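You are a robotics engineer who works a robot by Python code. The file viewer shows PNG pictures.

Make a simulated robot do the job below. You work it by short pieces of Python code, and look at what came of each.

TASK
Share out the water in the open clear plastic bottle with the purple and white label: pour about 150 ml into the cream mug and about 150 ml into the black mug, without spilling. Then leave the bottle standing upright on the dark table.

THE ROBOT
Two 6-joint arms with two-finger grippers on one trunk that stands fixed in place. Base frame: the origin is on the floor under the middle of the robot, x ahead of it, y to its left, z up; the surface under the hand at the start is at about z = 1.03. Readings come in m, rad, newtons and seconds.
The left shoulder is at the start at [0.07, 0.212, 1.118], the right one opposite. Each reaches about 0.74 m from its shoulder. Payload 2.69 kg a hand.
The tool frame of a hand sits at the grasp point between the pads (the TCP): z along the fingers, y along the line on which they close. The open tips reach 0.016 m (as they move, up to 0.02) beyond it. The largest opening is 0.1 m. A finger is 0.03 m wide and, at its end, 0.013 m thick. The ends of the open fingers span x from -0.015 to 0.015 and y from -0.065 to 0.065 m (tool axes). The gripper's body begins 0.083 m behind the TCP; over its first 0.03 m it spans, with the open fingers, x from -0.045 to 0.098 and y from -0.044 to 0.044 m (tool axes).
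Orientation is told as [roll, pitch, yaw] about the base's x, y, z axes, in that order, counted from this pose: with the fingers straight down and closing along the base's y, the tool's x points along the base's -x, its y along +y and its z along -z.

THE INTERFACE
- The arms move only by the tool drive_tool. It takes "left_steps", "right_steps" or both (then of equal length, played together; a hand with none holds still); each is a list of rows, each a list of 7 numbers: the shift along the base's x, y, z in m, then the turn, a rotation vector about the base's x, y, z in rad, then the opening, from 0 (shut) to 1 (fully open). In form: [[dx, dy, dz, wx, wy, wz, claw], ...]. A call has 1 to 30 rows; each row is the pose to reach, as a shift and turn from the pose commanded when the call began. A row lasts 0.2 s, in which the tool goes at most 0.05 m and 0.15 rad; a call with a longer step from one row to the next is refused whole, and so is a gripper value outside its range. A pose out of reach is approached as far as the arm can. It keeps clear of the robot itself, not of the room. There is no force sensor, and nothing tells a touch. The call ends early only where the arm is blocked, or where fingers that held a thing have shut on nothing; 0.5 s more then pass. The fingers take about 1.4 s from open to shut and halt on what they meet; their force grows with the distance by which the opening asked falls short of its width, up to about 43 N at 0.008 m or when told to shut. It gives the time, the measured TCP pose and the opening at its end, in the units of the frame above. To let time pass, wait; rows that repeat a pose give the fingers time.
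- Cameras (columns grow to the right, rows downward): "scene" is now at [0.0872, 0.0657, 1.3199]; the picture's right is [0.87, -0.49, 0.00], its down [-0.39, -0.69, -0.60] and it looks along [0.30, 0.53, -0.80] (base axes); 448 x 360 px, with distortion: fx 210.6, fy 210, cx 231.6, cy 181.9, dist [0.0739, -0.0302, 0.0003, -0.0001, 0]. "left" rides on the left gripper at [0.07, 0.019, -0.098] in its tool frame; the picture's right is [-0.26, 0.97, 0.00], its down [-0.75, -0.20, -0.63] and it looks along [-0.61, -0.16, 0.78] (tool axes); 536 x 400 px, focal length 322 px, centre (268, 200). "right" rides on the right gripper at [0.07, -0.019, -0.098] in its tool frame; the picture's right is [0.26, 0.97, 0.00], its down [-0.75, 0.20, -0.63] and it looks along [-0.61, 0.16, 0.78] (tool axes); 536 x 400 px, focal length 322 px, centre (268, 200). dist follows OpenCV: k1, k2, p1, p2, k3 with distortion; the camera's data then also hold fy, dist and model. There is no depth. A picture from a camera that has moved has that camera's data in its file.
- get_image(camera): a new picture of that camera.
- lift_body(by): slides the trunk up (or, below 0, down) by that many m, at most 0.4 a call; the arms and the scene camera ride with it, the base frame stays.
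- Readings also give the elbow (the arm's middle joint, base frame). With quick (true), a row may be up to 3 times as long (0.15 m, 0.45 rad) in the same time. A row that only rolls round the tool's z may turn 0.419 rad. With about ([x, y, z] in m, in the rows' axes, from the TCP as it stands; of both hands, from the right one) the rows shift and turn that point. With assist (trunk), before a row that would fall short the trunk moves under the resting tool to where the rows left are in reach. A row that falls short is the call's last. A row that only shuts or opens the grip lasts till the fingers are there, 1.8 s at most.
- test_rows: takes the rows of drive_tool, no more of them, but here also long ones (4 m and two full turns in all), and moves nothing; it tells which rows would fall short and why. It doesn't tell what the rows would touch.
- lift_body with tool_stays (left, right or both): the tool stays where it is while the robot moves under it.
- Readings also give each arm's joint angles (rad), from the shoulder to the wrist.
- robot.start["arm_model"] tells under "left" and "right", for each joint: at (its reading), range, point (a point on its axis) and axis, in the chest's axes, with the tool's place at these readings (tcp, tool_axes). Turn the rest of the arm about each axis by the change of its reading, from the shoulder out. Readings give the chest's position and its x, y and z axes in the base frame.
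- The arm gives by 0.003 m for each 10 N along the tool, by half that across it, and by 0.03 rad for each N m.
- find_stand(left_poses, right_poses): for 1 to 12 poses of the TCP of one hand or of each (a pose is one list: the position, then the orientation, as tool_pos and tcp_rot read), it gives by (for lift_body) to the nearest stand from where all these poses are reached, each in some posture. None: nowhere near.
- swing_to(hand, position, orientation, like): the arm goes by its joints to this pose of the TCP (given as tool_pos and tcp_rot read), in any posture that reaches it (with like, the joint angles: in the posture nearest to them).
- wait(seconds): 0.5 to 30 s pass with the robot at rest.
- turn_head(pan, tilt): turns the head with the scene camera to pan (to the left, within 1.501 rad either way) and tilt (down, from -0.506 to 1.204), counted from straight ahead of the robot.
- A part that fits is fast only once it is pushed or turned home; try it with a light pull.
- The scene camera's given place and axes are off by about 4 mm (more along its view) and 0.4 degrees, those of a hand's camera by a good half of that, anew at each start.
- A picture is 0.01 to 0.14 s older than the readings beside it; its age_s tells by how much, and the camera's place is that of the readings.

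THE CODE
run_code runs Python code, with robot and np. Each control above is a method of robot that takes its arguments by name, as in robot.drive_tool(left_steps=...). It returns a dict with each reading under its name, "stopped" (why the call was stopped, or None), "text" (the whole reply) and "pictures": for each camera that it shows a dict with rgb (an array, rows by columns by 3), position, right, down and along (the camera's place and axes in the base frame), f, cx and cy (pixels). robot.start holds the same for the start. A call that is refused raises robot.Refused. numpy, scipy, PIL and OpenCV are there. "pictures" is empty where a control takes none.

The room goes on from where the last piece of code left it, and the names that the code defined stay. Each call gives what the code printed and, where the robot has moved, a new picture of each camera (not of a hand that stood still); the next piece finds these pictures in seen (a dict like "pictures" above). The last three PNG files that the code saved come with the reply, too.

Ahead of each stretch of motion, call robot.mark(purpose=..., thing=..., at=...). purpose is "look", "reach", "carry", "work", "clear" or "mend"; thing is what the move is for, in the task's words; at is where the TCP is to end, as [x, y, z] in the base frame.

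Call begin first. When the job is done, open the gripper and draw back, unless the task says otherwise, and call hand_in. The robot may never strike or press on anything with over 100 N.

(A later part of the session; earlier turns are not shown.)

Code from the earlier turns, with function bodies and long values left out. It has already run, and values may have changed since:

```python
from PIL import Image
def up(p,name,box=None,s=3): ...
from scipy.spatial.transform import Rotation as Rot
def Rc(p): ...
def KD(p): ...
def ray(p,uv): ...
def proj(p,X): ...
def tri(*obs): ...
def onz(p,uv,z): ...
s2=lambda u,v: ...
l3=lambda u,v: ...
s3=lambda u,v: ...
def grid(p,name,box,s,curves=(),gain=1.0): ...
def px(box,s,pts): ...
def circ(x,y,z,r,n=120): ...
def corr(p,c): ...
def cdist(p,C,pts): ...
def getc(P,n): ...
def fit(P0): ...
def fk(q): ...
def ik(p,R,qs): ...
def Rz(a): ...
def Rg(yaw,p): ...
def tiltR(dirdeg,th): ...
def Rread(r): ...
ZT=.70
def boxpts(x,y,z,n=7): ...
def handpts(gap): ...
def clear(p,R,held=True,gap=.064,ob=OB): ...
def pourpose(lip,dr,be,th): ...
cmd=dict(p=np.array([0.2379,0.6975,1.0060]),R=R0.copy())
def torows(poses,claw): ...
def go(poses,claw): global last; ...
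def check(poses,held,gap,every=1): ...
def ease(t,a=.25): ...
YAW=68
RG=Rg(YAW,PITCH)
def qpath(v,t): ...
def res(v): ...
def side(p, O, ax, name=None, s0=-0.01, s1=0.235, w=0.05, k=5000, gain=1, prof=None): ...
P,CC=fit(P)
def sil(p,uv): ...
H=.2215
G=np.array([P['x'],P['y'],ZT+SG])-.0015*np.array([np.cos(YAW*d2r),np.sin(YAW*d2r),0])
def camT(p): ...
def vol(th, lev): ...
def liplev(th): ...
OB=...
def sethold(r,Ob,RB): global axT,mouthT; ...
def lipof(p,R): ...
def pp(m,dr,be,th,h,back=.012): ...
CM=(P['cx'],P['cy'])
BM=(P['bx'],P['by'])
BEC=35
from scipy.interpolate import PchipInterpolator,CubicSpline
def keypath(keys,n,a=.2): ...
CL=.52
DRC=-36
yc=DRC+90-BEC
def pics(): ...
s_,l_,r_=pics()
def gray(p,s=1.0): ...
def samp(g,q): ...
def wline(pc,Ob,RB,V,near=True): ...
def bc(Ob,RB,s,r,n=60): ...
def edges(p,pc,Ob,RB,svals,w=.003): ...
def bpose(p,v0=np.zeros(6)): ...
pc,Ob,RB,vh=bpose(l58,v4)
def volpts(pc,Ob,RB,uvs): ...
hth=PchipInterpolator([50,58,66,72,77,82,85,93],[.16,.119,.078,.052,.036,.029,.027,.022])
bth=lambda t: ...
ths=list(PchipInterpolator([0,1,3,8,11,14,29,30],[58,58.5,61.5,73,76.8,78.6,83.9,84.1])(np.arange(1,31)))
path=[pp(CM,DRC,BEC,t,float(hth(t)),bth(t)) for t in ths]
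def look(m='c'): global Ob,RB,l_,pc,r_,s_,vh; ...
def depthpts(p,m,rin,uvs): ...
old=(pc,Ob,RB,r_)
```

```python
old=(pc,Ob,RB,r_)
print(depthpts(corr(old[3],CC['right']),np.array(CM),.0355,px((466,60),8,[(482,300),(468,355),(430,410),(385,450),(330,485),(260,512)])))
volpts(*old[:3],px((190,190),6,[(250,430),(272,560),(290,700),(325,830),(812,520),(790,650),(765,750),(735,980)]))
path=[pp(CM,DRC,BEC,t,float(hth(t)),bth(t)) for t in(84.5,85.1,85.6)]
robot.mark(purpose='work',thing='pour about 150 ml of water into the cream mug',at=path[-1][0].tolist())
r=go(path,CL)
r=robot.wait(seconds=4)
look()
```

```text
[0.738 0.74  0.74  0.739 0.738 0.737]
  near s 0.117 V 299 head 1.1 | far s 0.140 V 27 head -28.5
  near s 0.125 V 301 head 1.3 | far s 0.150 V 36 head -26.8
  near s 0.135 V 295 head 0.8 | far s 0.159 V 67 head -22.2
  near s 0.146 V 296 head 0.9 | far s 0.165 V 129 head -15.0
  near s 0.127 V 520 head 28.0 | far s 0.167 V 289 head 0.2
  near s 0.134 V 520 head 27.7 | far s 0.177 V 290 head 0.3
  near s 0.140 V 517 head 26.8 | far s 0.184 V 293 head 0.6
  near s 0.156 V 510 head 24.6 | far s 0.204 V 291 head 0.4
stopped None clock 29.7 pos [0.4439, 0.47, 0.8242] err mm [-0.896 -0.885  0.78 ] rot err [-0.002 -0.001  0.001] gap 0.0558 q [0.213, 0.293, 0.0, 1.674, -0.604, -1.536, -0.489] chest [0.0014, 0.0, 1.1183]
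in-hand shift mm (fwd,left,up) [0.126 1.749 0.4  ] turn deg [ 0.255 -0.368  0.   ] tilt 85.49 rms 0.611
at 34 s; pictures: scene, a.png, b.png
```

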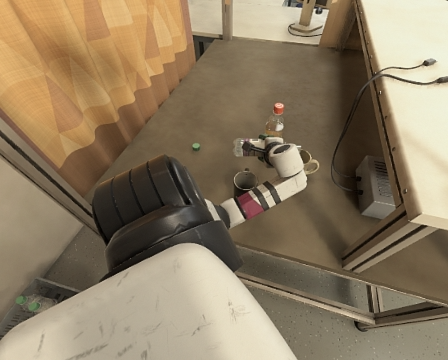

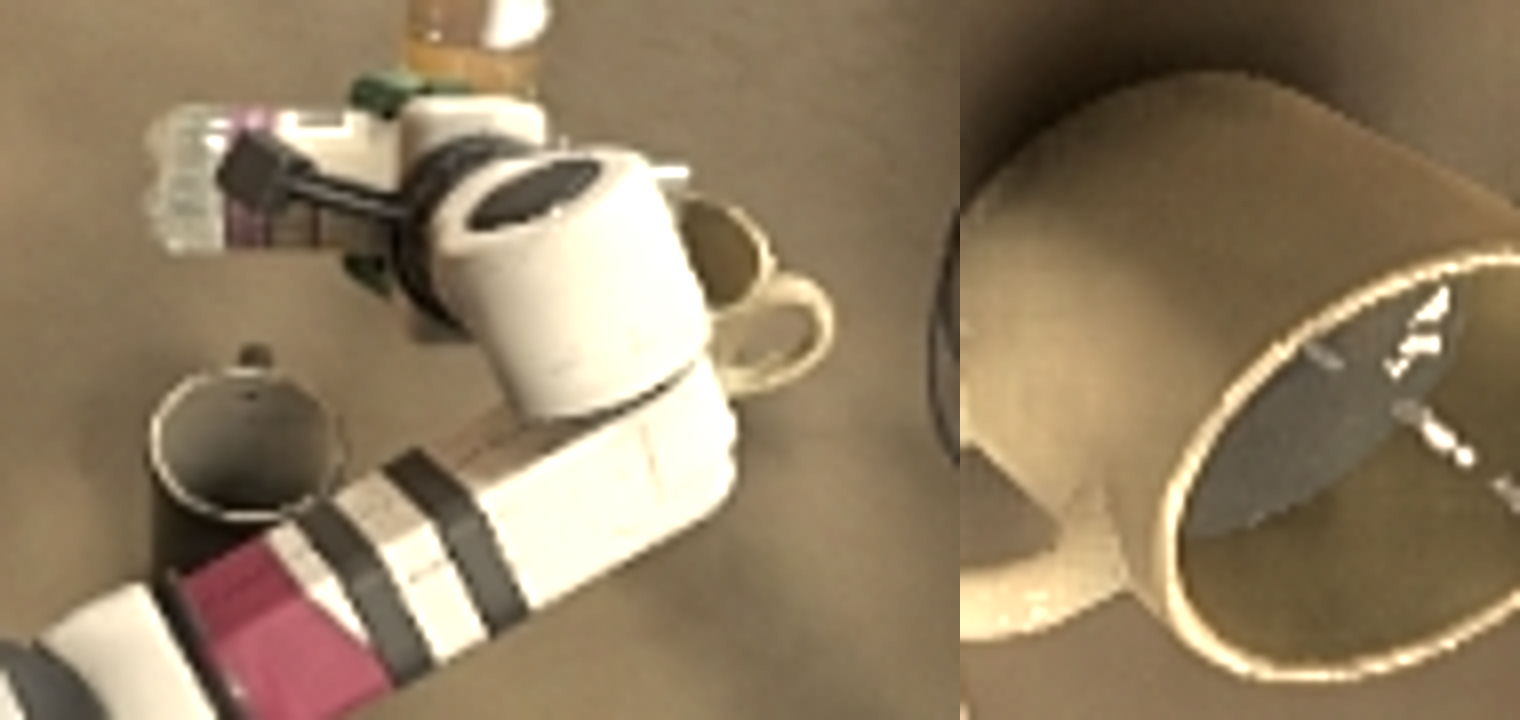

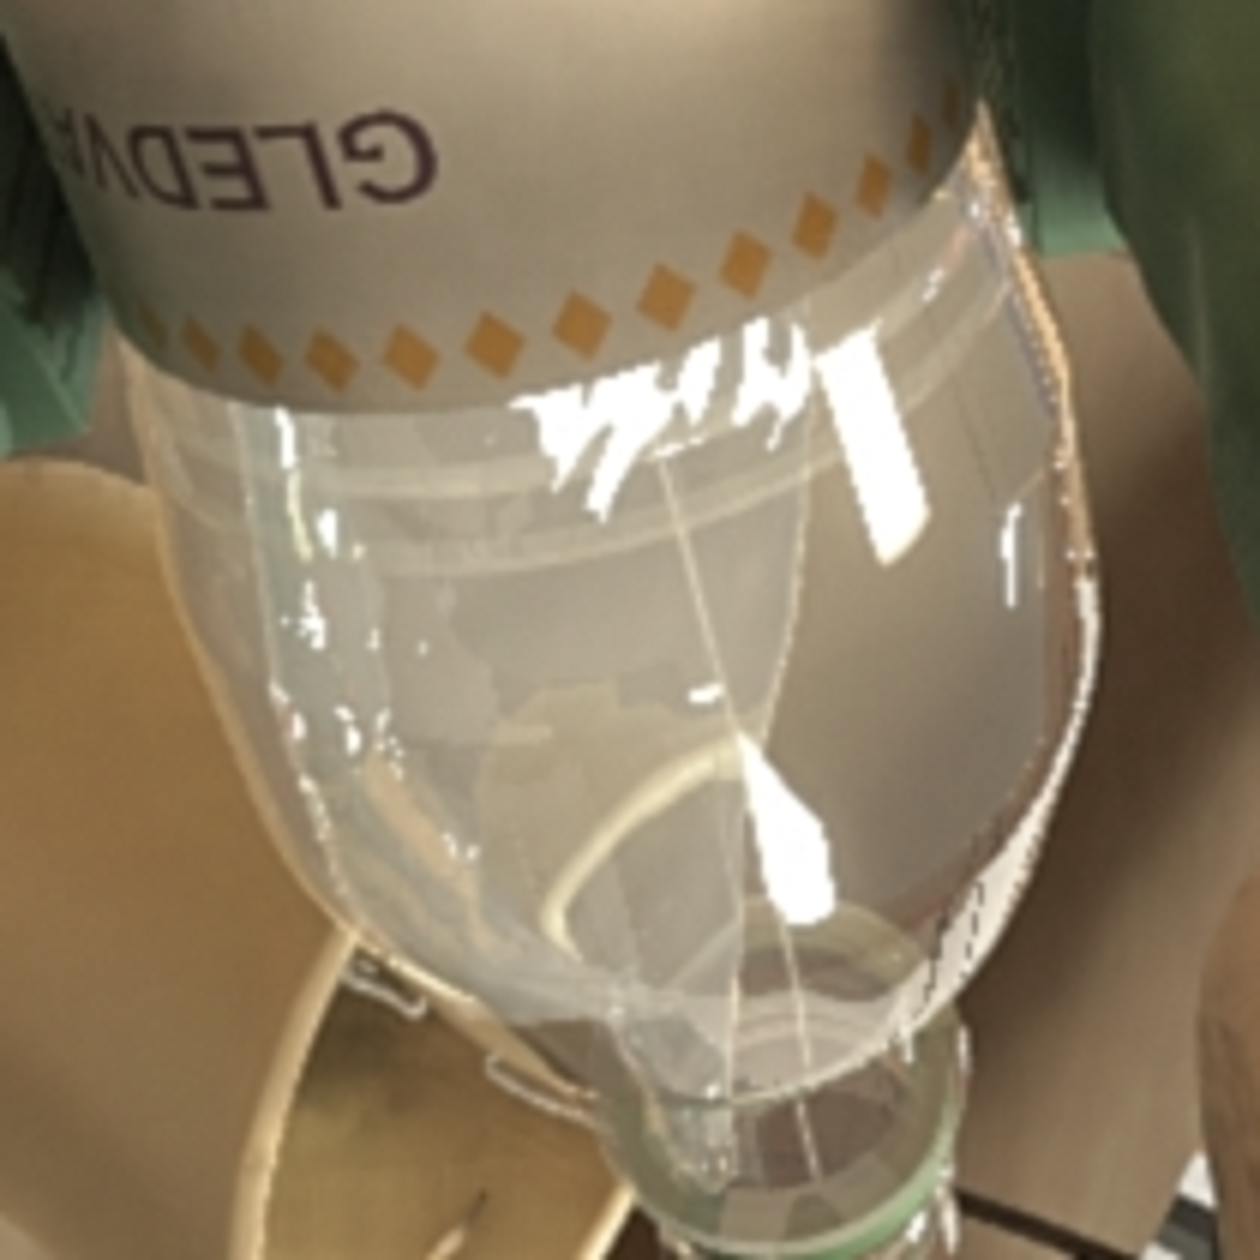

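```python
old=(pc,Ob,RB,r_)
print(depthpts(corr(old[3],CC['right']),np.array(CM),.0355,px((466,60),8,[(502,300),(487,362),(450,415),(400,465),(340,505),(260,535)])))
volpts(*old[:3],px((190,190),6,[(237,430),(255,560),(275,700),(320,830),(805,520),(789,650),(762,750),(738,980)]))
look()
p1=cmd['p'].copy()
DRB=-55;BEB=22;yb=DRB+90-BEB
keys=[(0,*p1,yc,DRC,85.6),(.17,*pp(CM,DRC,BEC,76,.065,.010)[0],yc,DRC,76),(.4,.412,.483,.885,17,-39,69),(.62,.33,.50,.89,15,-48,69),(.82,*pp(BM,DRB,BEB,74,.085,.012)[0],yb,DRB,74),(1,*pp(BM,DRB,BEB,81,.036,.008)[0],yb,DRB,81)]
path=keypath(keys,22)
check(path,True,.058)
print(robot.test_rows(left_steps=np.array(torows(path+[pp(BM,DRB,BEB,93,.022)],CL)).tolist())['text'])
```

```text
[0.744 0.745 0.745 0.745 0.745 0.745]
  near s 0.117 V 282 head 2.9 | far s 0.139 V 19 head -26.0
  near s 0.126 V 277 head 2.4 | far s 0.149 V 27 head -24.5
  near s 0.136 V 266 head 1.5 | far s 0.157 V 56 head -19.9
  near s 0.147 V 277 head 2.4 | far s 0.164 V 112 head -13.2
  near s 0.127 V 521 head 30.4 | far s 0.167 V 260 head 1.0
  near s 0.134 V 520 head 30.1 | far s 0.177 V 265 head 1.4
  near s 0.139 V 517 head 29.0 | far s 0.184 V 265 head 1.4
  near s 0.157 V 508 head 26.6 | far s 0.204 V 261 head 1.1
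in-hand shift mm (fwd,left,up) [0.141 1.734 0.396] turn deg [ 0.264 -0.34   0.   ] tilt 85.51 rms 0.6
0 [0.445 0.471 0.824] step 0.001 0.008 [ 0.214  0.295  1.669 -0.601 -1.528 -0.48 ] 0.0 {'fing': (21, 'red'), 'body': (44, 'black'), 'bot': (18, 'cream')}
1 [0.445 0.471 0.826] step 0.002 0.022 [ 0.209  0.301  1.686 -0.584 -1.53  -0.47 ] 0.0 {'fing': (22, 'red'), 'body': (46, 'black'), 'bot': (21, 'cream')}
2 [0.445 0.471 0.829] step 0.003 0.036 [ 0.202  0.313  1.715 -0.556 -1.534 -0.452] 0.0 {'fing': (22, 'red'), 'body': (48, 'black'), 'bot': (25, 'cream')}
3 [0.444 0.471 0.834] step 0.005 0.046 [ 0.193  0.33   1.755 -0.518 -1.542 -0.43 ] 0.0 {'fing': (23, 'red'), 'body': (50, 'black'), 'bot': (27, 'red')}
4 [0.444 0.471 0.841] step 0.007 0.048 [ 0.186  0.352  1.8   -0.476 -1.557 -0.406] 0.0 {'fing': (24, 'red'), 'body': (53, 'black'), 'bot': (27, 'red')}
5 [0.442 0.472 0.85 ] step 0.01 0.041 [ 0.176  0.382  1.856 -0.43  -1.581 -0.388] 0.0 {'fing': (26, 'red'), 'body': (60, 'black'), 'bot': (27, 'red')}
6 [0.435 0.475 0.863] step 0.015 0.041 [ 0.152  0.429  1.937 -0.367 -1.615 -0.368] 0.0 {'fing': (33, 'red'), 'body': (70, 'black'), 'bot': (30, 'red')}
7 [0.426 0.478 0.876] step 0.016 0.035 [ 0.116  0.488  2.023 -0.299 -1.646 -0.339] 0.0 {'fing': (45, 'red'), 'body': (80, 'black'), 'bot': (34, 'red')}
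8 [0.415 0.482 0.884] step 0.014 0.024 [ 0.069  0.544  2.096 -0.245 -1.658 -0.308] 0.0 {'fing': (56, 'h2'), 'body': (88, 'black'), 'bot': (41, 'red')}
9 [0.401 0.486 0.887] step 0.015 0.025 [-0.001  0.588  2.157 -0.218 -1.638 -0.279] 0.0 {'fing': (54, 'h2'), 'body': (92, 'black'), 'bot': (52, 'red')}
10 [0.38  0.491 0.888] step 0.022 0.042 [-0.116  0.651  2.232 -0.199 -1.581 -0.223] 0.0 {'fing': (54, 'h2'), 'body': (96, 'black'), 'bot': (68, 'red')}
11 [0.356 0.496 0.89 ] step 0.025 0.049 [-0.265  0.727  2.299 -0.2   -1.488 -0.134] 0.0 {'fing': (58, 'h2'), 'body': (99, 'black'), 'bot': (78, 'h2')}
12 [0.332 0.5   0.89 ] step 0.024 0.045 [-0.42   0.803  2.344 -0.229 -1.381 -0.024] 0.0 {'fing': (63, 'h2'), 'body': (102, 'black'), 'bot': (82, 'black')}
13 [0.308 0.501 0.887] step 0.025 0.043 [-0.581  0.851  2.36  -0.307 -1.256  0.086] 0.0 {'fing': (62, 'black'), 'body': (103, 'black'), 'bot': (78, 'black')}
14 [0.28  0.503 0.877] step 0.029 0.052 [-0.737  0.851  2.333 -0.444 -1.104  0.185] 0.0 {'fing': (62, 'black'), 'body': (98, 'black'), 'bot': (70, 'black')}
15 [0.26  0.504 0.865] step 0.024 0.047 [-0.824  0.809  2.28  -0.573 -0.983  0.241] 0.0 {'fing': (65, 'black'), 'body': (95, 'black'), 'bot': (62, 'black')}
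16 [0.256 0.504 0.854] step 0.012 0.033 [-0.816  0.744  2.239 -0.62  -0.939  0.194] 0.0 {'fing': (66, 'black'), 'body': (88, 'black'), 'bot': (53, 'black')}
17 [0.256 0.503 0.844] step 0.01 0.035 [-0.785  0.676  2.203 -0.648 -0.916  0.124] 0.0 {'fing': (65, 'black'), 'body': (79, 'black'), 'bot': (42, 'black')}
18 [0.256 0.503 0.835] step 0.009 0.032 [-0.761  0.624  2.169 -0.676 -0.897  0.072] 0.0 {'fing': (65, 'black'), 'body': (73, 'black'), 'bot': (33, 'black')}
19 [0.256 0.502 0.828] step 0.007 0.024 [-0.744  0.588  2.143 -0.701 -0.883  0.039] 0.0 {'fing': (65, 'black'), 'body': (68, 'black'), 'bot': (26, 'black')}
20 [0.257 0.502 0.824] step 0.004 0.015 [-0.734  0.566  2.126 -0.716 -0.875  0.02 ] 0.0 {'fing': (65, 'black'), 'body': (66, 'black'), 'bot': (22, 'black')}
21 [0.257 0.502 0.823] step 0.001 0.005 [-0.73   0.559  2.121 -0.722 -0.872  0.014] 0.0 {'fing': (65, 'black'), 'body': (65, 'black'), 'bot': (21, 'black')}
every row is in reach
at 38 s; pictures: scene, a.png, b.png
```

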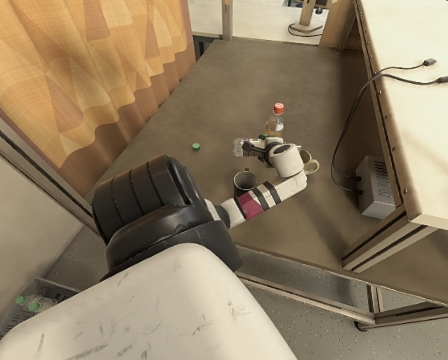

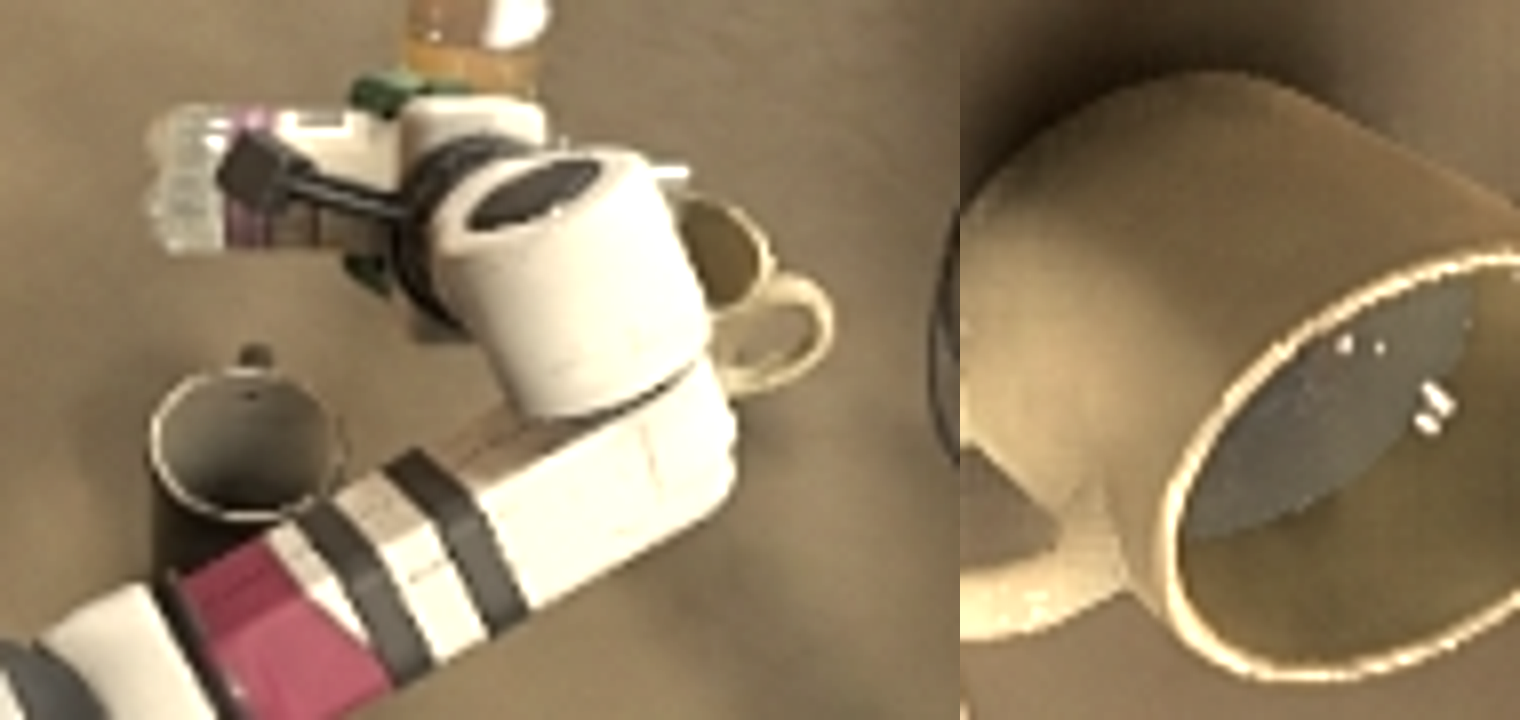

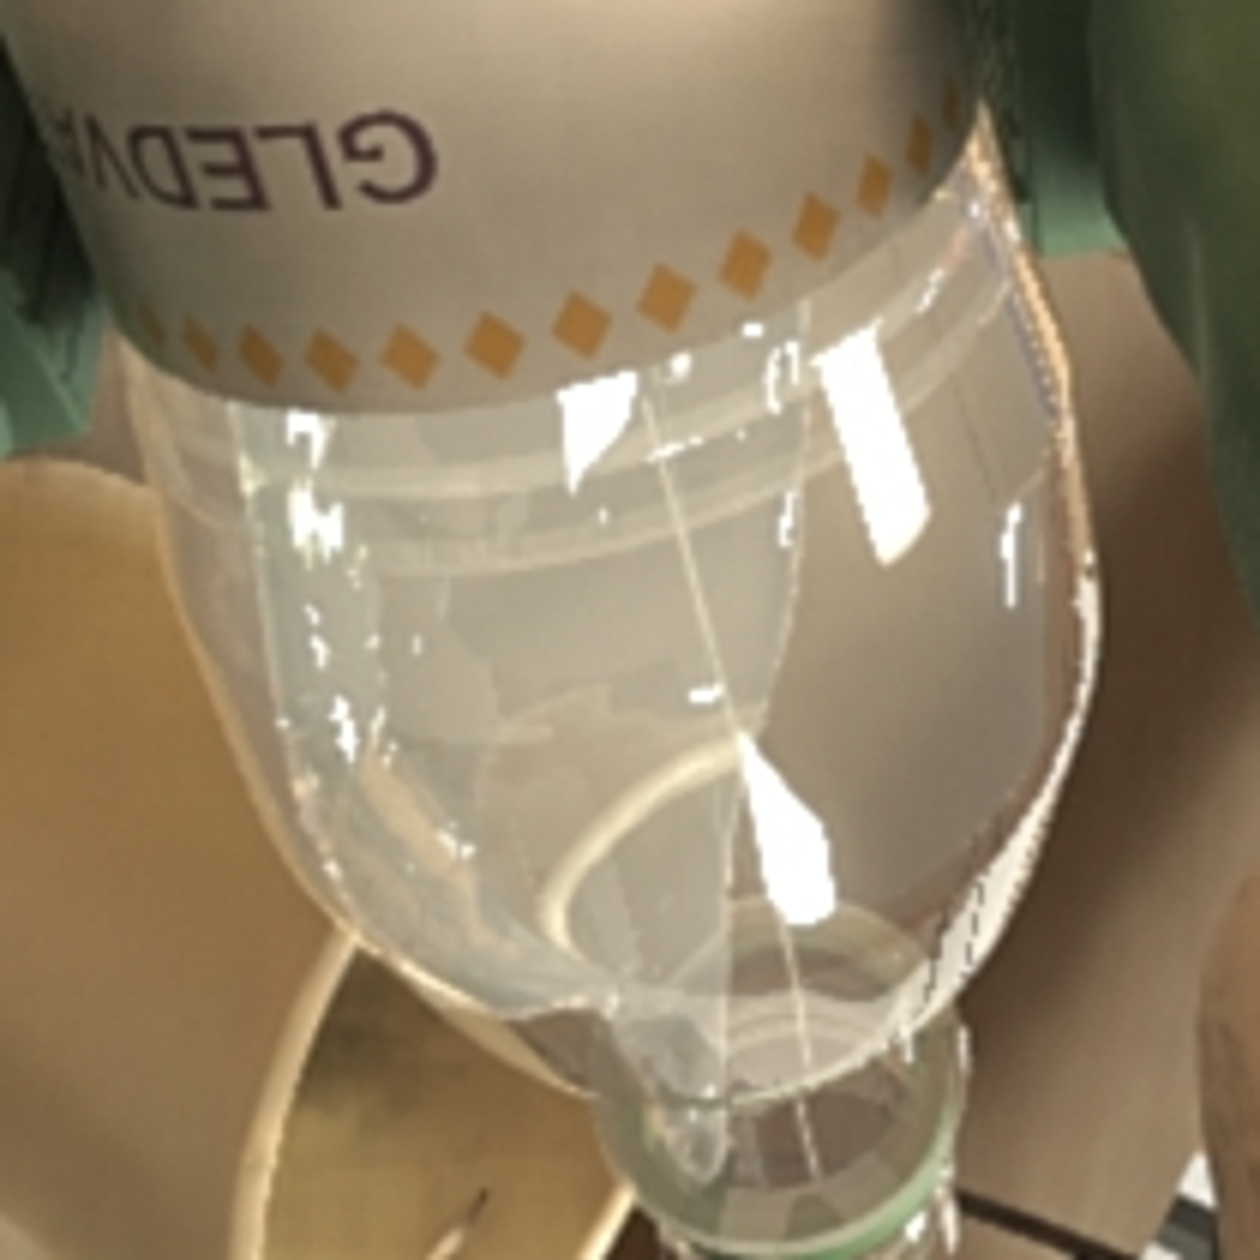

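```python
keys=[(0,*p1,yc,DRC,85.6),(.17,*pp(CM,DRC,BEC,75,.068,.010)[0],yc,DRC,75),(.4,.415,.482,.885,17,-39,64),(.62,.33,.50,.888,15,-48,64),(.83,*pp(BM,DRB,BEB,72,.09,.008)[0],yb,DRB,72),(1,*pp(BM,DRB,BEB,80,.038,.008)[0],yb,DRB,80)]
path=keypath(keys,25)
mins=min(v[0] for p,R in path for v in clear(p,R,True,.058).values());print(mins);assert mins>12
robot.mark(purpose='carry',thing='open clear plastic bottle, to the black mug',at=path[-1][0].tolist())
r=go(path,CL)
look();sethold(r,Ob,RB);print(lipof(np.array(r['left_tool_pos']),Rread(r)),BM)
grid(pc,'c.png',(0,0,536,400),2,[circ(*getc(P,'crim')),circ(*getc(P,'brim')),wline(pc,Ob,RB,262,False)])
```

```text
17
stopped None clock 43.7 pos [0.2565, 0.5021, 0.8254] err mm [-0.551  0.447  2.308] rot err [-0.002 -0.001 -0.005] gap 0.0558 q [-0.744, 0.578, 0.0, 2.129, -0.712, -0.867, 0.044] chest [0.001, 0.0, 1.1183]
in-hand shift mm (fwd,left,up) [0.186 1.684 0.271] turn deg [ 0.29  -0.207  0.   ] tilt 79.92 rms 0.61
(array([0.324, 0.407, 0.834]), np.float64(79.92123588187334)) (np.float64(0.329895490241668), np.float64(0.39976503953502107))
at 44 s; pictures: scene, left, a.png, b.png, c.png
```

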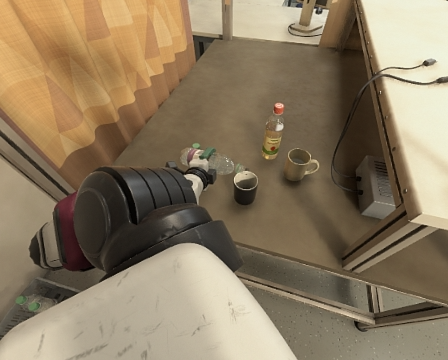

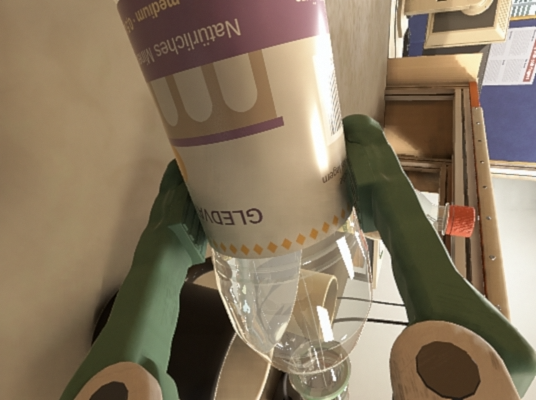

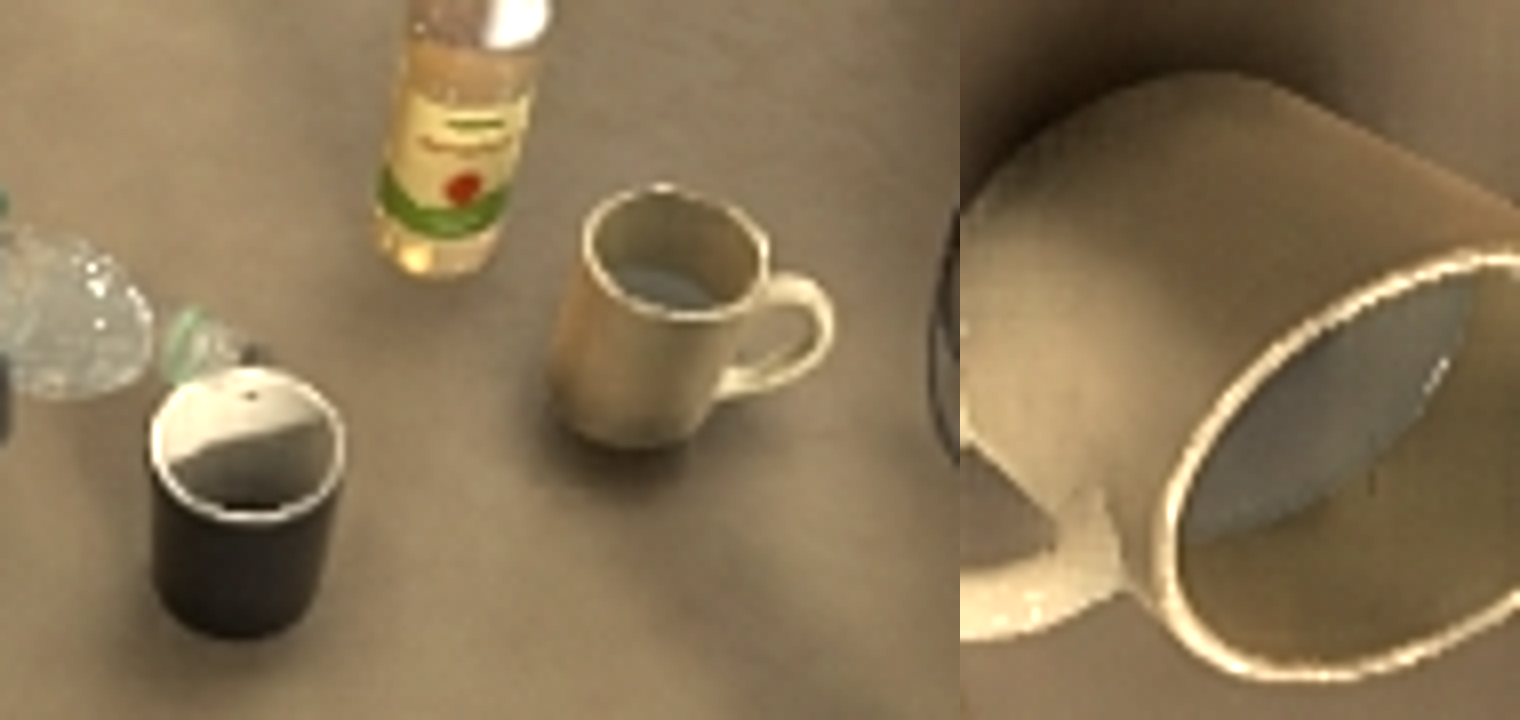

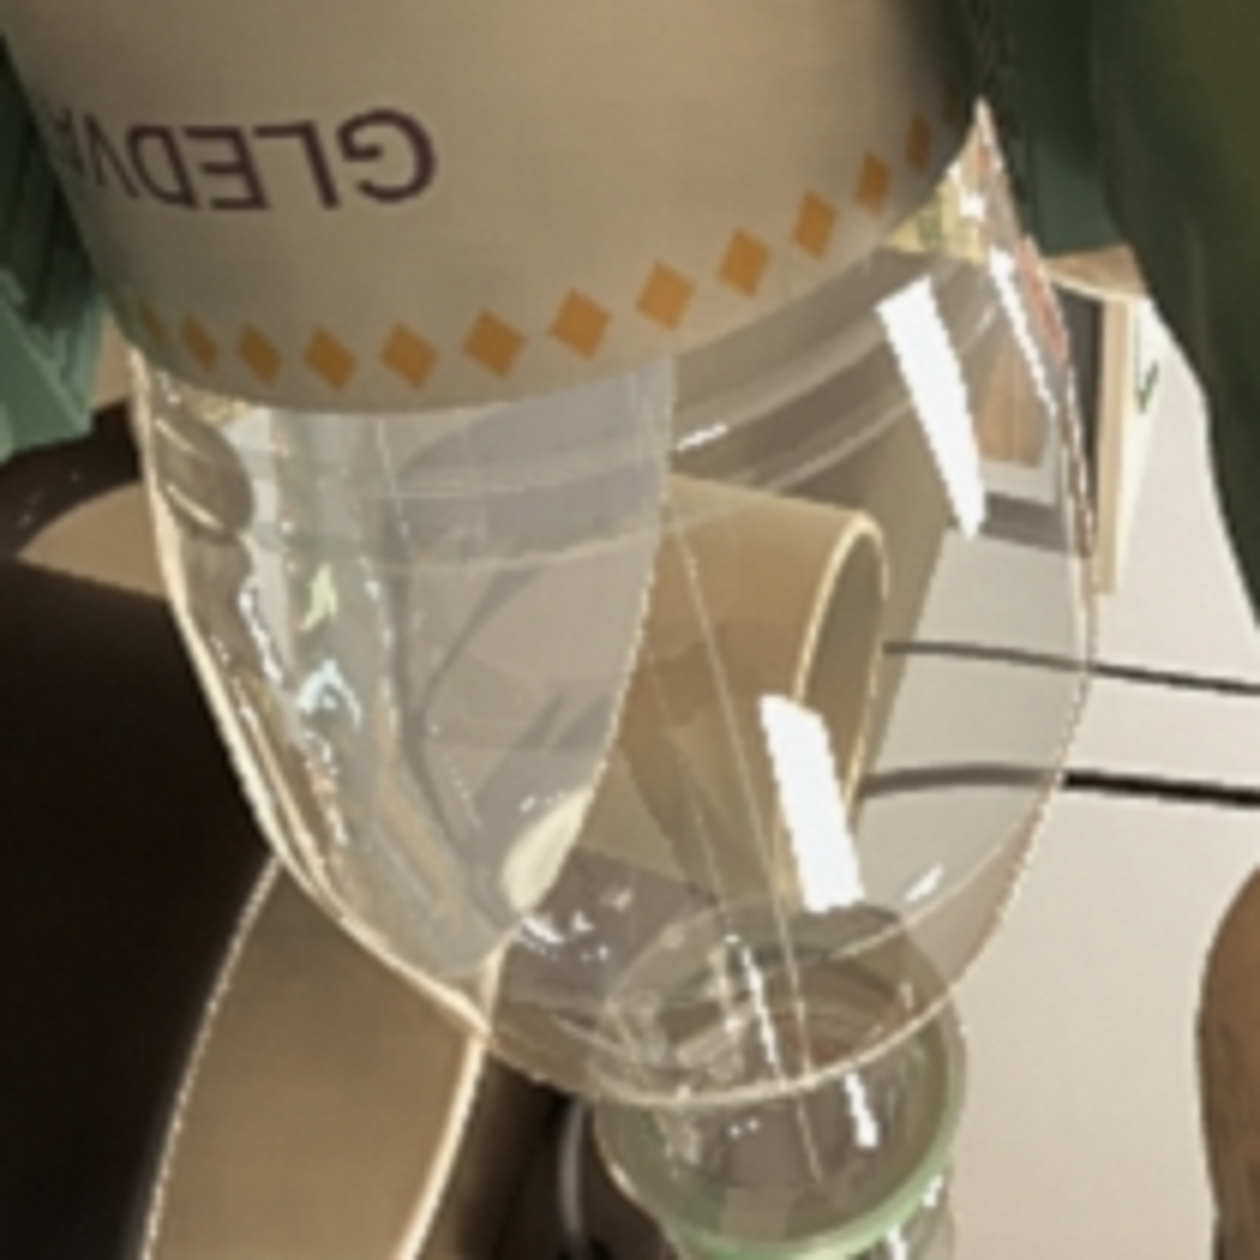

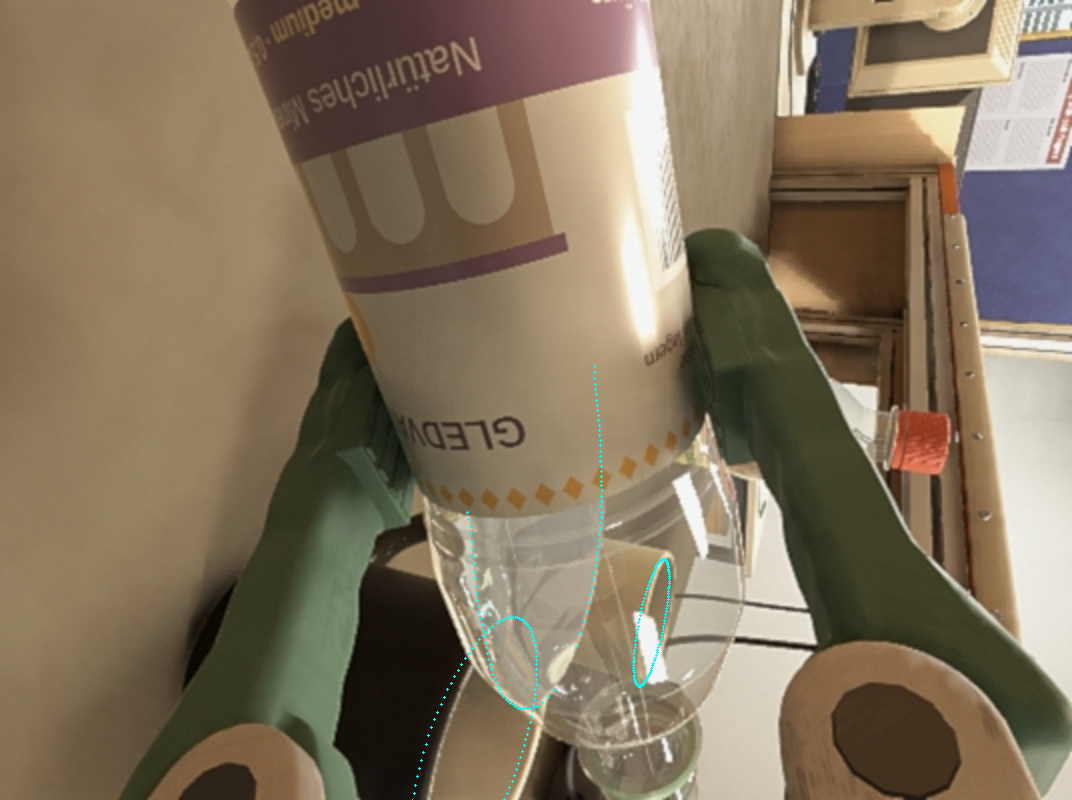

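```python
volpts(pc,Ob,RB,px((190,190),6,[(672,380),(667,500),(645,620),(608,750),(570,860)]))
s_before=s_
ths=list(PchipInterpolator([0,1,5,8,29,30],[80,80.4,84.3,86.0,91.55,91.7])(np.arange(1,31)))
path=[pp(BM,DRB,BEB,t,np.interp(t,[80,85,92],[.038,.030,.027]),.008) for t in ths]
mins=min(v[0] for p,R in path for v in clear(p,R,True,.058).values());print(mins);assert mins>12
robot.mark(purpose='work',thing='pour about 150 ml of water into the black mug',at=path[-1][0].tolist())
r=go(path,CL)
up(robot.get_image(camera='scene')['pictures']['scene'],'c.png',(190,125,310,215),8)
r=robot.wait(seconds=5)
look()
```

```text
near s 0.116 V 469 head 10.5 | far s 0.155 V 271 head -10.6
  near s 0.123 V 469 head 10.5 | far s 0.165 V 275 head -10.2
  near s 0.129 V 464 head 9.8 | far s 0.174 V 271 head -10.5
  near s 0.137 V 451 head 8.0 | far s 0.181 V 267 head -11.0
  near s 0.145 V 433 head 5.7 | far s 0.185 V 268 head -10.9
18
stopped None clock 50.2 pos [0.2569, 0.5024, 0.8352] err mm [-0.542  1.848  0.021] rot err [ 0.002 -0.001 -0.002] gap 0.0558 q [-0.691, 0.504, 0.0, 2.145, -0.778, -0.956, -0.201] chest [0.0011, -0.0002, 1.1183]
in-hand shift mm (fwd,left,up) [0.251 1.658 0.323] turn deg [ 0.329 -0.284  0.   ] tilt 91.86 rms 0.631
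at 55 s; pictures: scene, left, c.png, a.png, b.png
```

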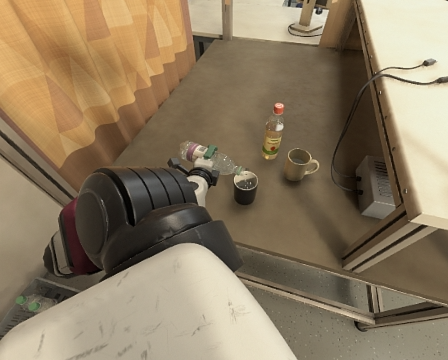

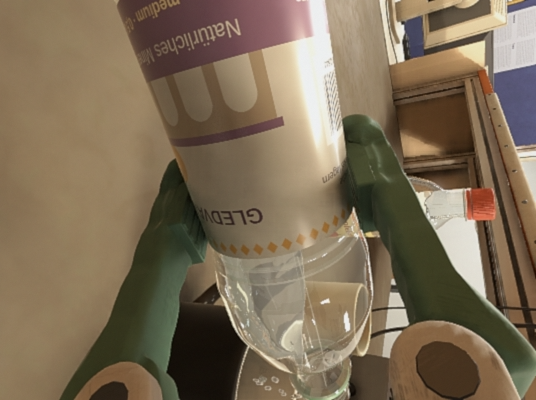

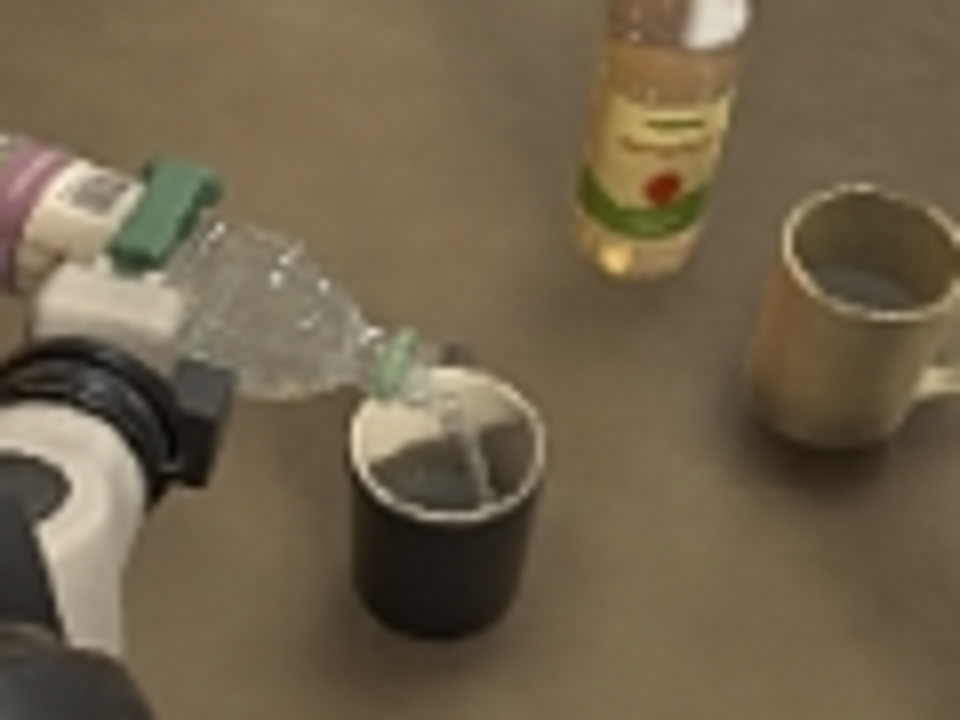

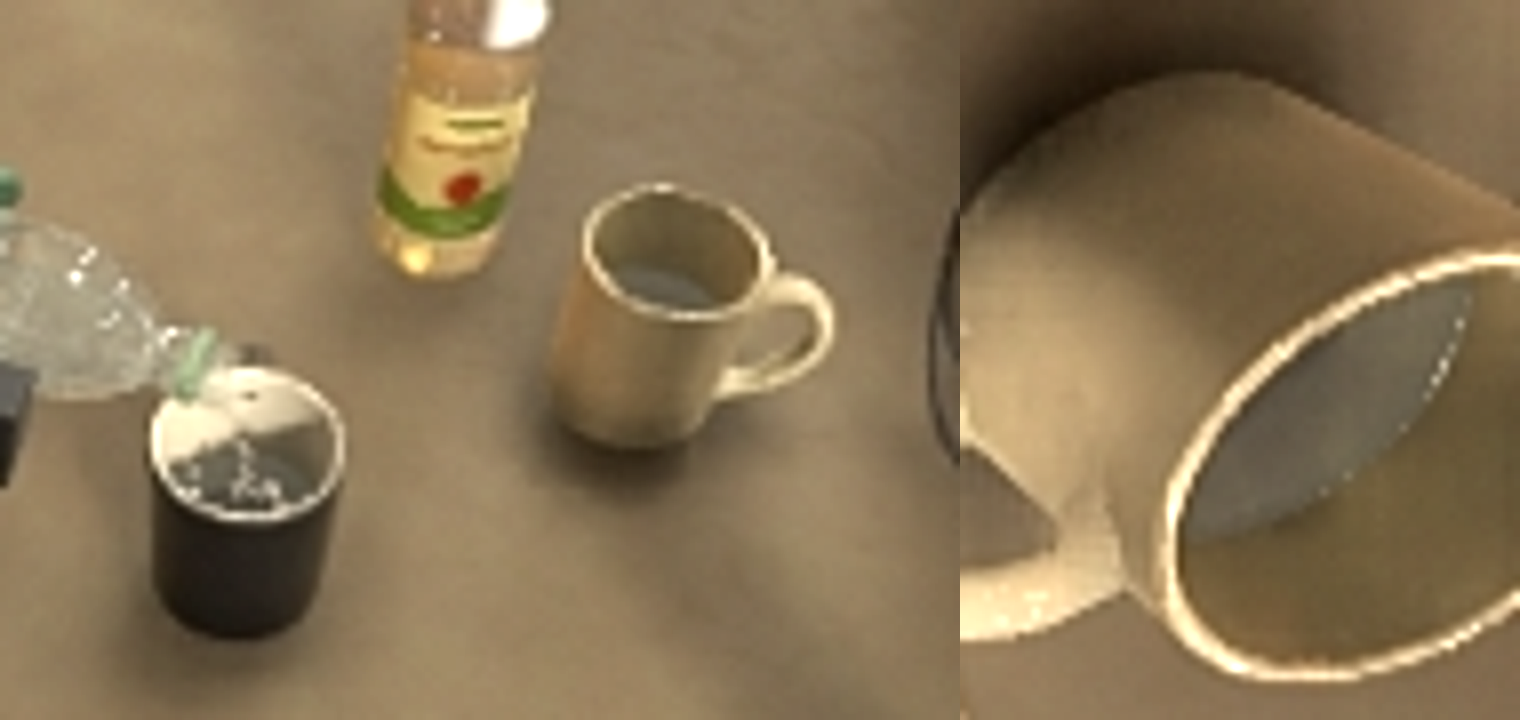

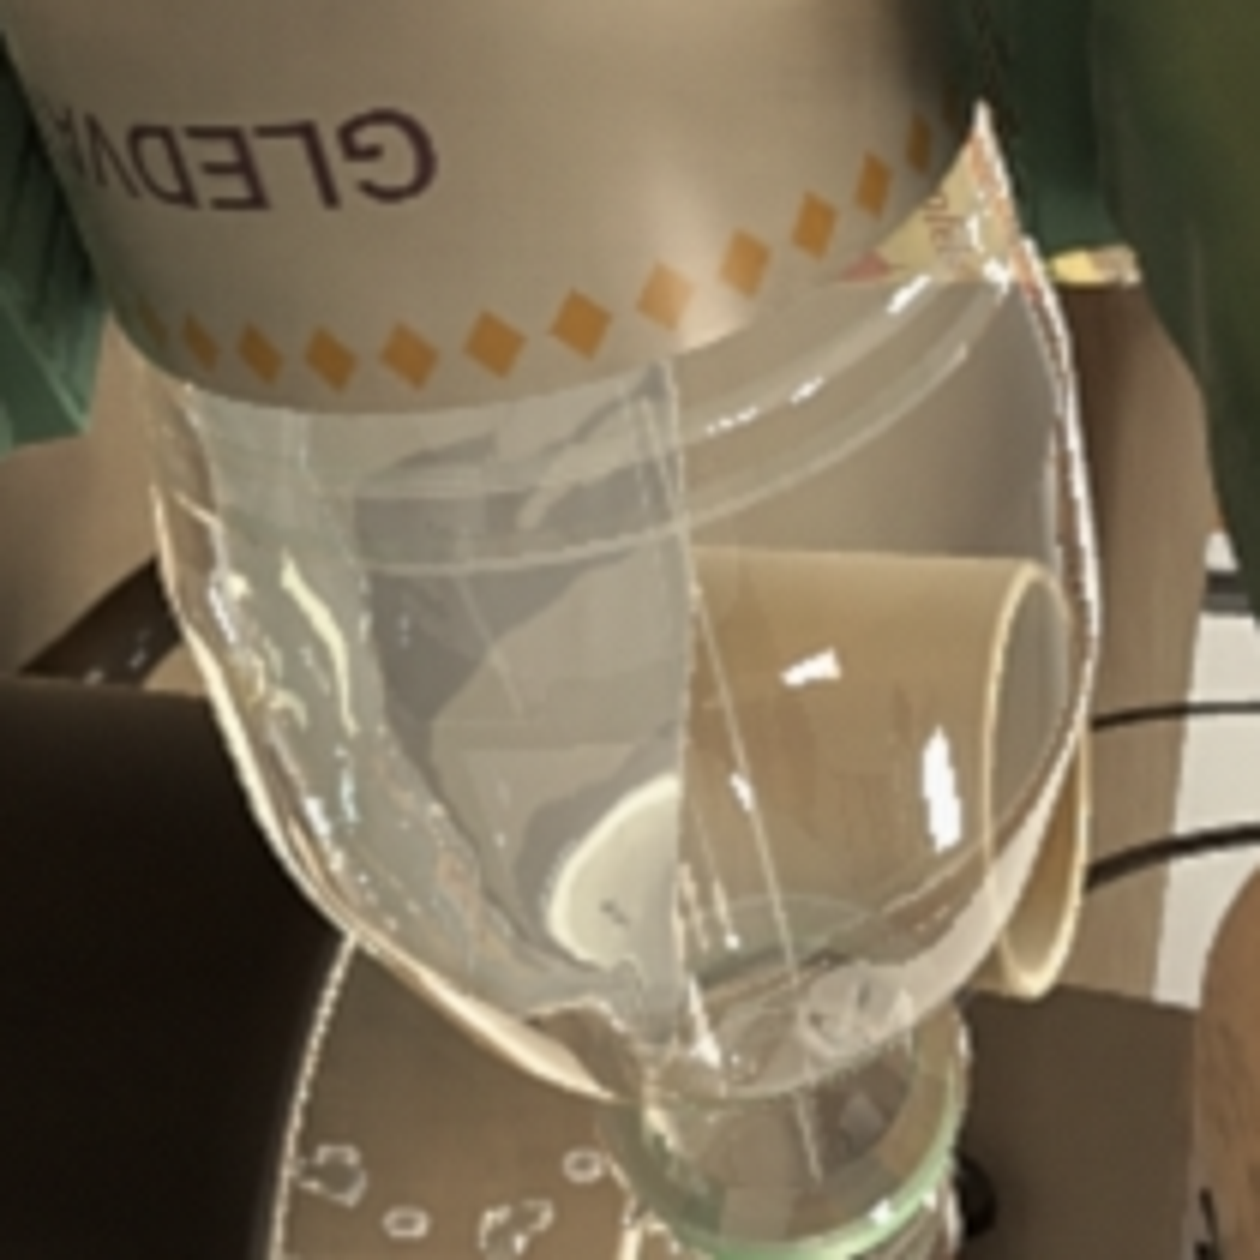

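```python
volpts(pc,Ob,RB,px((190,190),6,[(672,380),(685,500),(692,620),(682,750),(678,880),(203,430),(218,540)]))
look()
sc2=corr(s_,CC['scene'])
def wallprof(p,m,rin):
    a=np.arctan2(m[1]-p['position'][1],m[0]-p['position'][0])+np.linspace(-.5,.5,30);g=np.asarray(p['rgb']).astype(float)
    for z in np.arange(.725,.765,.003):
        c=samp(g,proj(p,np.c_[m[0]+rin*np.cos(a),m[1]+rin*np.sin(a),np.full(30,z)])).mean(0);print(round(z,3),c.round(0),round(c[2]/c[0],3))
wallprof(sc2,CM,.0355);print();wallprof(sc2,BM,.0355)
grid(sc2,'c.png',(225,140,325,215),13)
p1=cmd['p'].copy()
# set-down pose: bottle axis exactly upright, at its old place
a=RG@axT;RD=Rot.from_rotvec(np.cross(a,[0,0,1])).as_matrix()@RG
GD=np.array([G[0],G[1],ZT+H-(RD@mouthT)[2]]);print(GD,a)
keys=[(0,*p1,yb,DRB,91.7),(.14,*pp(BM,DRB,BEB,76,.065,.010)[0],yb,DRB,76),(.36,.268,.535,.868,28,DRB,46),(.62,.325,.655,.858,53,DRB,12),(.85,GD[0]-.003,GD[1]-.006,GD[2]+.021,YAW,DRB,0),(1,*GD,YAW,DRB,0)]
path=keypath(keys,30);path=[(p,R@RG.T@RD if i>15 else R) for i,(p,R) in enumerate(path)]
OB['cap']=(P['capx'],P['capy'],.016,.716)
check(path,True,.058)
print(robot.test_rows(left_steps=np.array(torows(path,CL)).tolist())['text'])
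```

```text
near s 0.116 V 450 head 32.8 | far s 0.155 V 133 head 3.4
  near s 0.123 V 445 head 32.2 | far s 0.165 V 129 head 3.0
  near s 0.130 V 438 head 31.4 | far s 0.175 V 130 head 3.1
  near s 0.138 V 419 head 29.4 | far s 0.183 V 127 head 2.9
  near s 0.147 V 399 head 27.3 | far s 0.192 V 126 head 2.8
  near s 0.118 V 143 head 4.4 | far s 0.136 V 0 head -17.5
  near s 0.126 V 128 head 2.9 | far s 0.144 V 0 head -17.2
in-hand shift mm (fwd,left,up) [0.228 1.698 0.322] turn deg [ 0.288 -0.288  0.   ] tilt 91.82 rms 0.614
0.725 [105.  95.  73.] 0.698
0.728 [88. 79. 61.] 0.691
0.731 [79. 72. 56.] 0.703
0.734 [78. 72. 57.] 0.731
0.737 [79. 73. 59.] 0.741
0.74 [79. 73. 58.] 0.732
0.743 [76. 69. 52.] 0.691
0.746 [71. 62. 45.] 0.632
0.749 [68. 59. 40.] 0.58
0.752 [69. 59. 38.] 0.556
0.755 [71. 60. 39.] 0.549
0.758 [72. 61. 39.] 0.544
0.761 [74. 62. 40.] 0.544
0.764 [76. 64. 41.] 0.547

0.725 [86. 81. 69.] 0.804
0.728 [85. 80. 68.] 0.798
0.731 [84. 79. 67.] 0.79
0.734 [83. 78. 64.] 0.777
0.737 [82. 76. 62.] 0.756
0.74 [83. 76. 60.] 0.732
0.743 [89. 82. 64.] 0.718
0.746 [101.  92.  72.] 0.717
0.749 [117. 106.  85.] 0.725
0.752 [135. 123. 100.] 0.738
0.755 [155. 142. 117.] 0.754
0.758 [168. 154. 127.] 0.76
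0.761 [175. 161. 133.] 0.758
0.764 [181. 166. 137.] 0.76
[0.381 0.761 0.805] [ 0.    -0.003  1.   ]
0 [0.257 0.501 0.835] step 0.0 0.006 [-0.69   0.504  2.146 -0.771 -0.958 -0.2  ] 0.0 {'fing': (70, 'black'), 'body': (66, 'black'), 'bot': (22, 'black')}
1 [0.257 0.501 0.835] step 0.0 0.019 [-0.696  0.513  2.151 -0.761 -0.955 -0.181] 0.0 {'fing': (70, 'black'), 'body': (66, 'black'), 'bot': (23, 'black')}
2 [0.257 0.501 0.836] step 0.0 0.032 [-0.705  0.528  2.159 -0.743 -0.95  -0.149] 0.0 {'fing': (69, 'black'), 'body': (67, 'black'), 'bot': (24, 'black')}
3 [0.257 0.501 0.837] step 0.001 0.046 [-0.719  0.552  2.169 -0.72  -0.943 -0.099] 0.0 {'fing': (68, 'black'), 'body': (69, 'black'), 'bot': (27, 'black')}
4 [0.257 0.501 0.838] step 0.001 0.061 [-0.74   0.588  2.181 -0.69  -0.932 -0.027] 0.0 {'fing': (66, 'black'), 'body': (72, 'black'), 'bot': (32, 'black')}
5 [0.256 0.502 0.84 ] step 0.002 0.078 [-0.768  0.64   2.193 -0.66  -0.913  0.077] 0.0 {'fing': (63, 'black'), 'body': (76, 'black'), 'bot': (37, 'black')}
6 [0.257 0.503 0.843] step 0.004 0.09 [-0.804  0.706  2.196 -0.647 -0.884  0.226] 0.0 {'fing': (61, 'black'), 'body': (81, 'black'), 'bot': (44, 'black')}
7 [0.258 0.507 0.849] step 0.007 0.102 [-0.84   0.778  2.177 -0.685 -0.847  0.436] 0.0 {'fing': (61, 'black'), 'body': (87, 'black'), 'bot': (55, 'black')}
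8 [0.26  0.513 0.856] step 0.009 0.114 [-0.866  0.844  2.142 -0.757 -0.822  0.678] 0.0 {'fing': (65, 'black'), 'body': (93, 'black'), 'bot': (67, 'black')}
9 [0.263 0.52  0.863] step 0.01 0.121 [-0.877  0.893  2.101 -0.832 -0.816  0.908] 0.0 {'fing': (71, 'black'), 'body': (98, 'black'), 'bot': (80, 'black')}
10 [0.266 0.529 0.867] step 0.01 0.121 [-0.869  0.919  2.058 -0.889 -0.82   1.103] 0.0 {'fing': (78, 'black'), 'body': (100, 'table'), 'bot': (80, 'table')}
11 [0.269 0.539 0.868] step 0.01 0.116 [-0.847  0.927  2.01  -0.928 -0.821  1.262] 0.0 {'fing': (85, 'black'), 'body': (92, 'table'), 'bot': (75, 'table')}
12 [0.276 0.553 0.867] step 0.016 0.124 [-0.807  0.934  1.948 -0.945 -0.823  1.412] 0.0 {'fing': (92, 'black'), 'body': (85, 'table'), 'bot': (69, 'table')}
13 [0.284 0.572 0.866] step 0.021 0.131 [-0.749  0.938  1.875 -0.937 -0.825  1.544] 0.0 {'fing': (96, 'black'), 'body': (79, 'table'), 'bot': (63, 'table')}
14 [0.294 0.593 0.865] step 0.024 0.131 [-0.679  0.941  1.797 -0.905 -0.826  1.648] 0.0 {'fing': (100, 'black'), 'body': (74, 'table'), 'bot': (59, 'table')}
15 [0.305 0.615 0.863] step 0.025 0.123 [-0.601  0.941  1.715 -0.855 -0.824  1.722] 0.0 {'fing': (108, 'black'), 'body': (72, 'table'), 'bot': (55, 'table')}
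16 [0.316 0.637 0.86 ] step 0.025 0.11 [-0.52   0.941  1.634 -0.792 -0.818  1.766] 0.0 {'fing': (121, 'black'), 'body': (72, 'table'), 'bot': (49, 'cap')}
17 [0.326 0.657 0.858] step 0.022 0.088 [-0.442  0.936  1.55  -0.741 -0.81   1.788] 0.0 {'fing': (129, 'h2'), 'body': (71, 'table'), 'bot': (43, 'cap')}
18 [0.337 0.678 0.854] step 0.024 0.082 [-0.35   0.926  1.445 -0.696 -0.792  1.798] 0.0 {'fing': (126, 'cap'), 'body': (69, 'black'), 'bot': (37, 'cap')}
19 [0.349 0.701 0.848] step 0.027 0.082 [-0.24   0.912  1.308 -0.661 -0.76   1.804] 0.0 {'fing': (122, 'cap'), 'body': (64, 'black'), 'bot': (36, 'cap')}
20 [0.361 0.723 0.842] step 0.026 0.073 [-0.123  0.895  1.148 -0.647 -0.714  1.816] 0.0 {'fing': (118, 'cap'), 'body': (62, 'black'), 'bot': (35, 'table')}
21 [0.371 0.742 0.835] step 0.022 0.056 [-0.015  0.88   0.981 -0.662 -0.657  1.841] 0.0 {'fing': (115, 'table'), 'body': (53, 'cap'), 'bot': (29, 'table')}
22 [0.377 0.753 0.828] step 0.014 0.03 [ 0.064  0.868  0.842 -0.708 -0.599  1.885] 0.0 {'fing': (109, 'table'), 'body': (45, 'cap'), 'bot': (22, 'table')}
23 [0.379 0.757 0.822] step 0.007 0.003 [ 0.096  0.86   0.765 -0.765 -0.56   1.936] 0.0 {'fing': (103, 'table'), 'body': (39, 'cap'), 'bot': (16, 'table')}
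24 [0.38  0.759 0.817] step 0.006 0.0 [ 0.12   0.854  0.703 -0.824 -0.528  1.988] 0.0 {'fing': (98, 'table'), 'body': (34, 'cap'), 'bot': (11, 'table')}
25 [0.38  0.76  0.813] step 0.005 0.0 [ 0.138  0.85   0.655 -0.875 -0.504  2.036] 0.0 {'fing': (94, 'table'), 'body': (30, 'cap'), 'bot': (7, 'table')}
26 [0.381 0.761 0.809] step 0.003 0.0 [ 0.15   0.847  0.619 -0.917 -0.487  2.075] 0.0 {'fing': (90, 'table'), 'body': (27, 'cap'), 'bot': (3, 'table')}
27 [0.381 0.761 0.807] step 0.002 0.0 [ 0.158  0.845  0.596 -0.946 -0.477  2.103] 0.0 {'fing': (88, 'table'), 'body': (25, 'cap'), 'bot': (1, 'table')}
28 [0.381 0.761 0.805] step 0.001 0.0 [ 0.162  0.843  0.583 -0.964 -0.471  2.12 ] 0.0 {'fing': (86, 'table'), 'body': (24, 'cap'), 'bot': (-1, 'table')}
29 [0.381 0.761 0.805] step 0.0 0.0 [ 0.164  0.843  0.579 -0.969 -0.47   2.125] 0.0 {'fing': (86, 'table'), 'body': (24, 'cap'), 'bot': (-1, 'table')}
every row is in reach
at 61 s; pictures: scene, a.png, b.png, c.png
```

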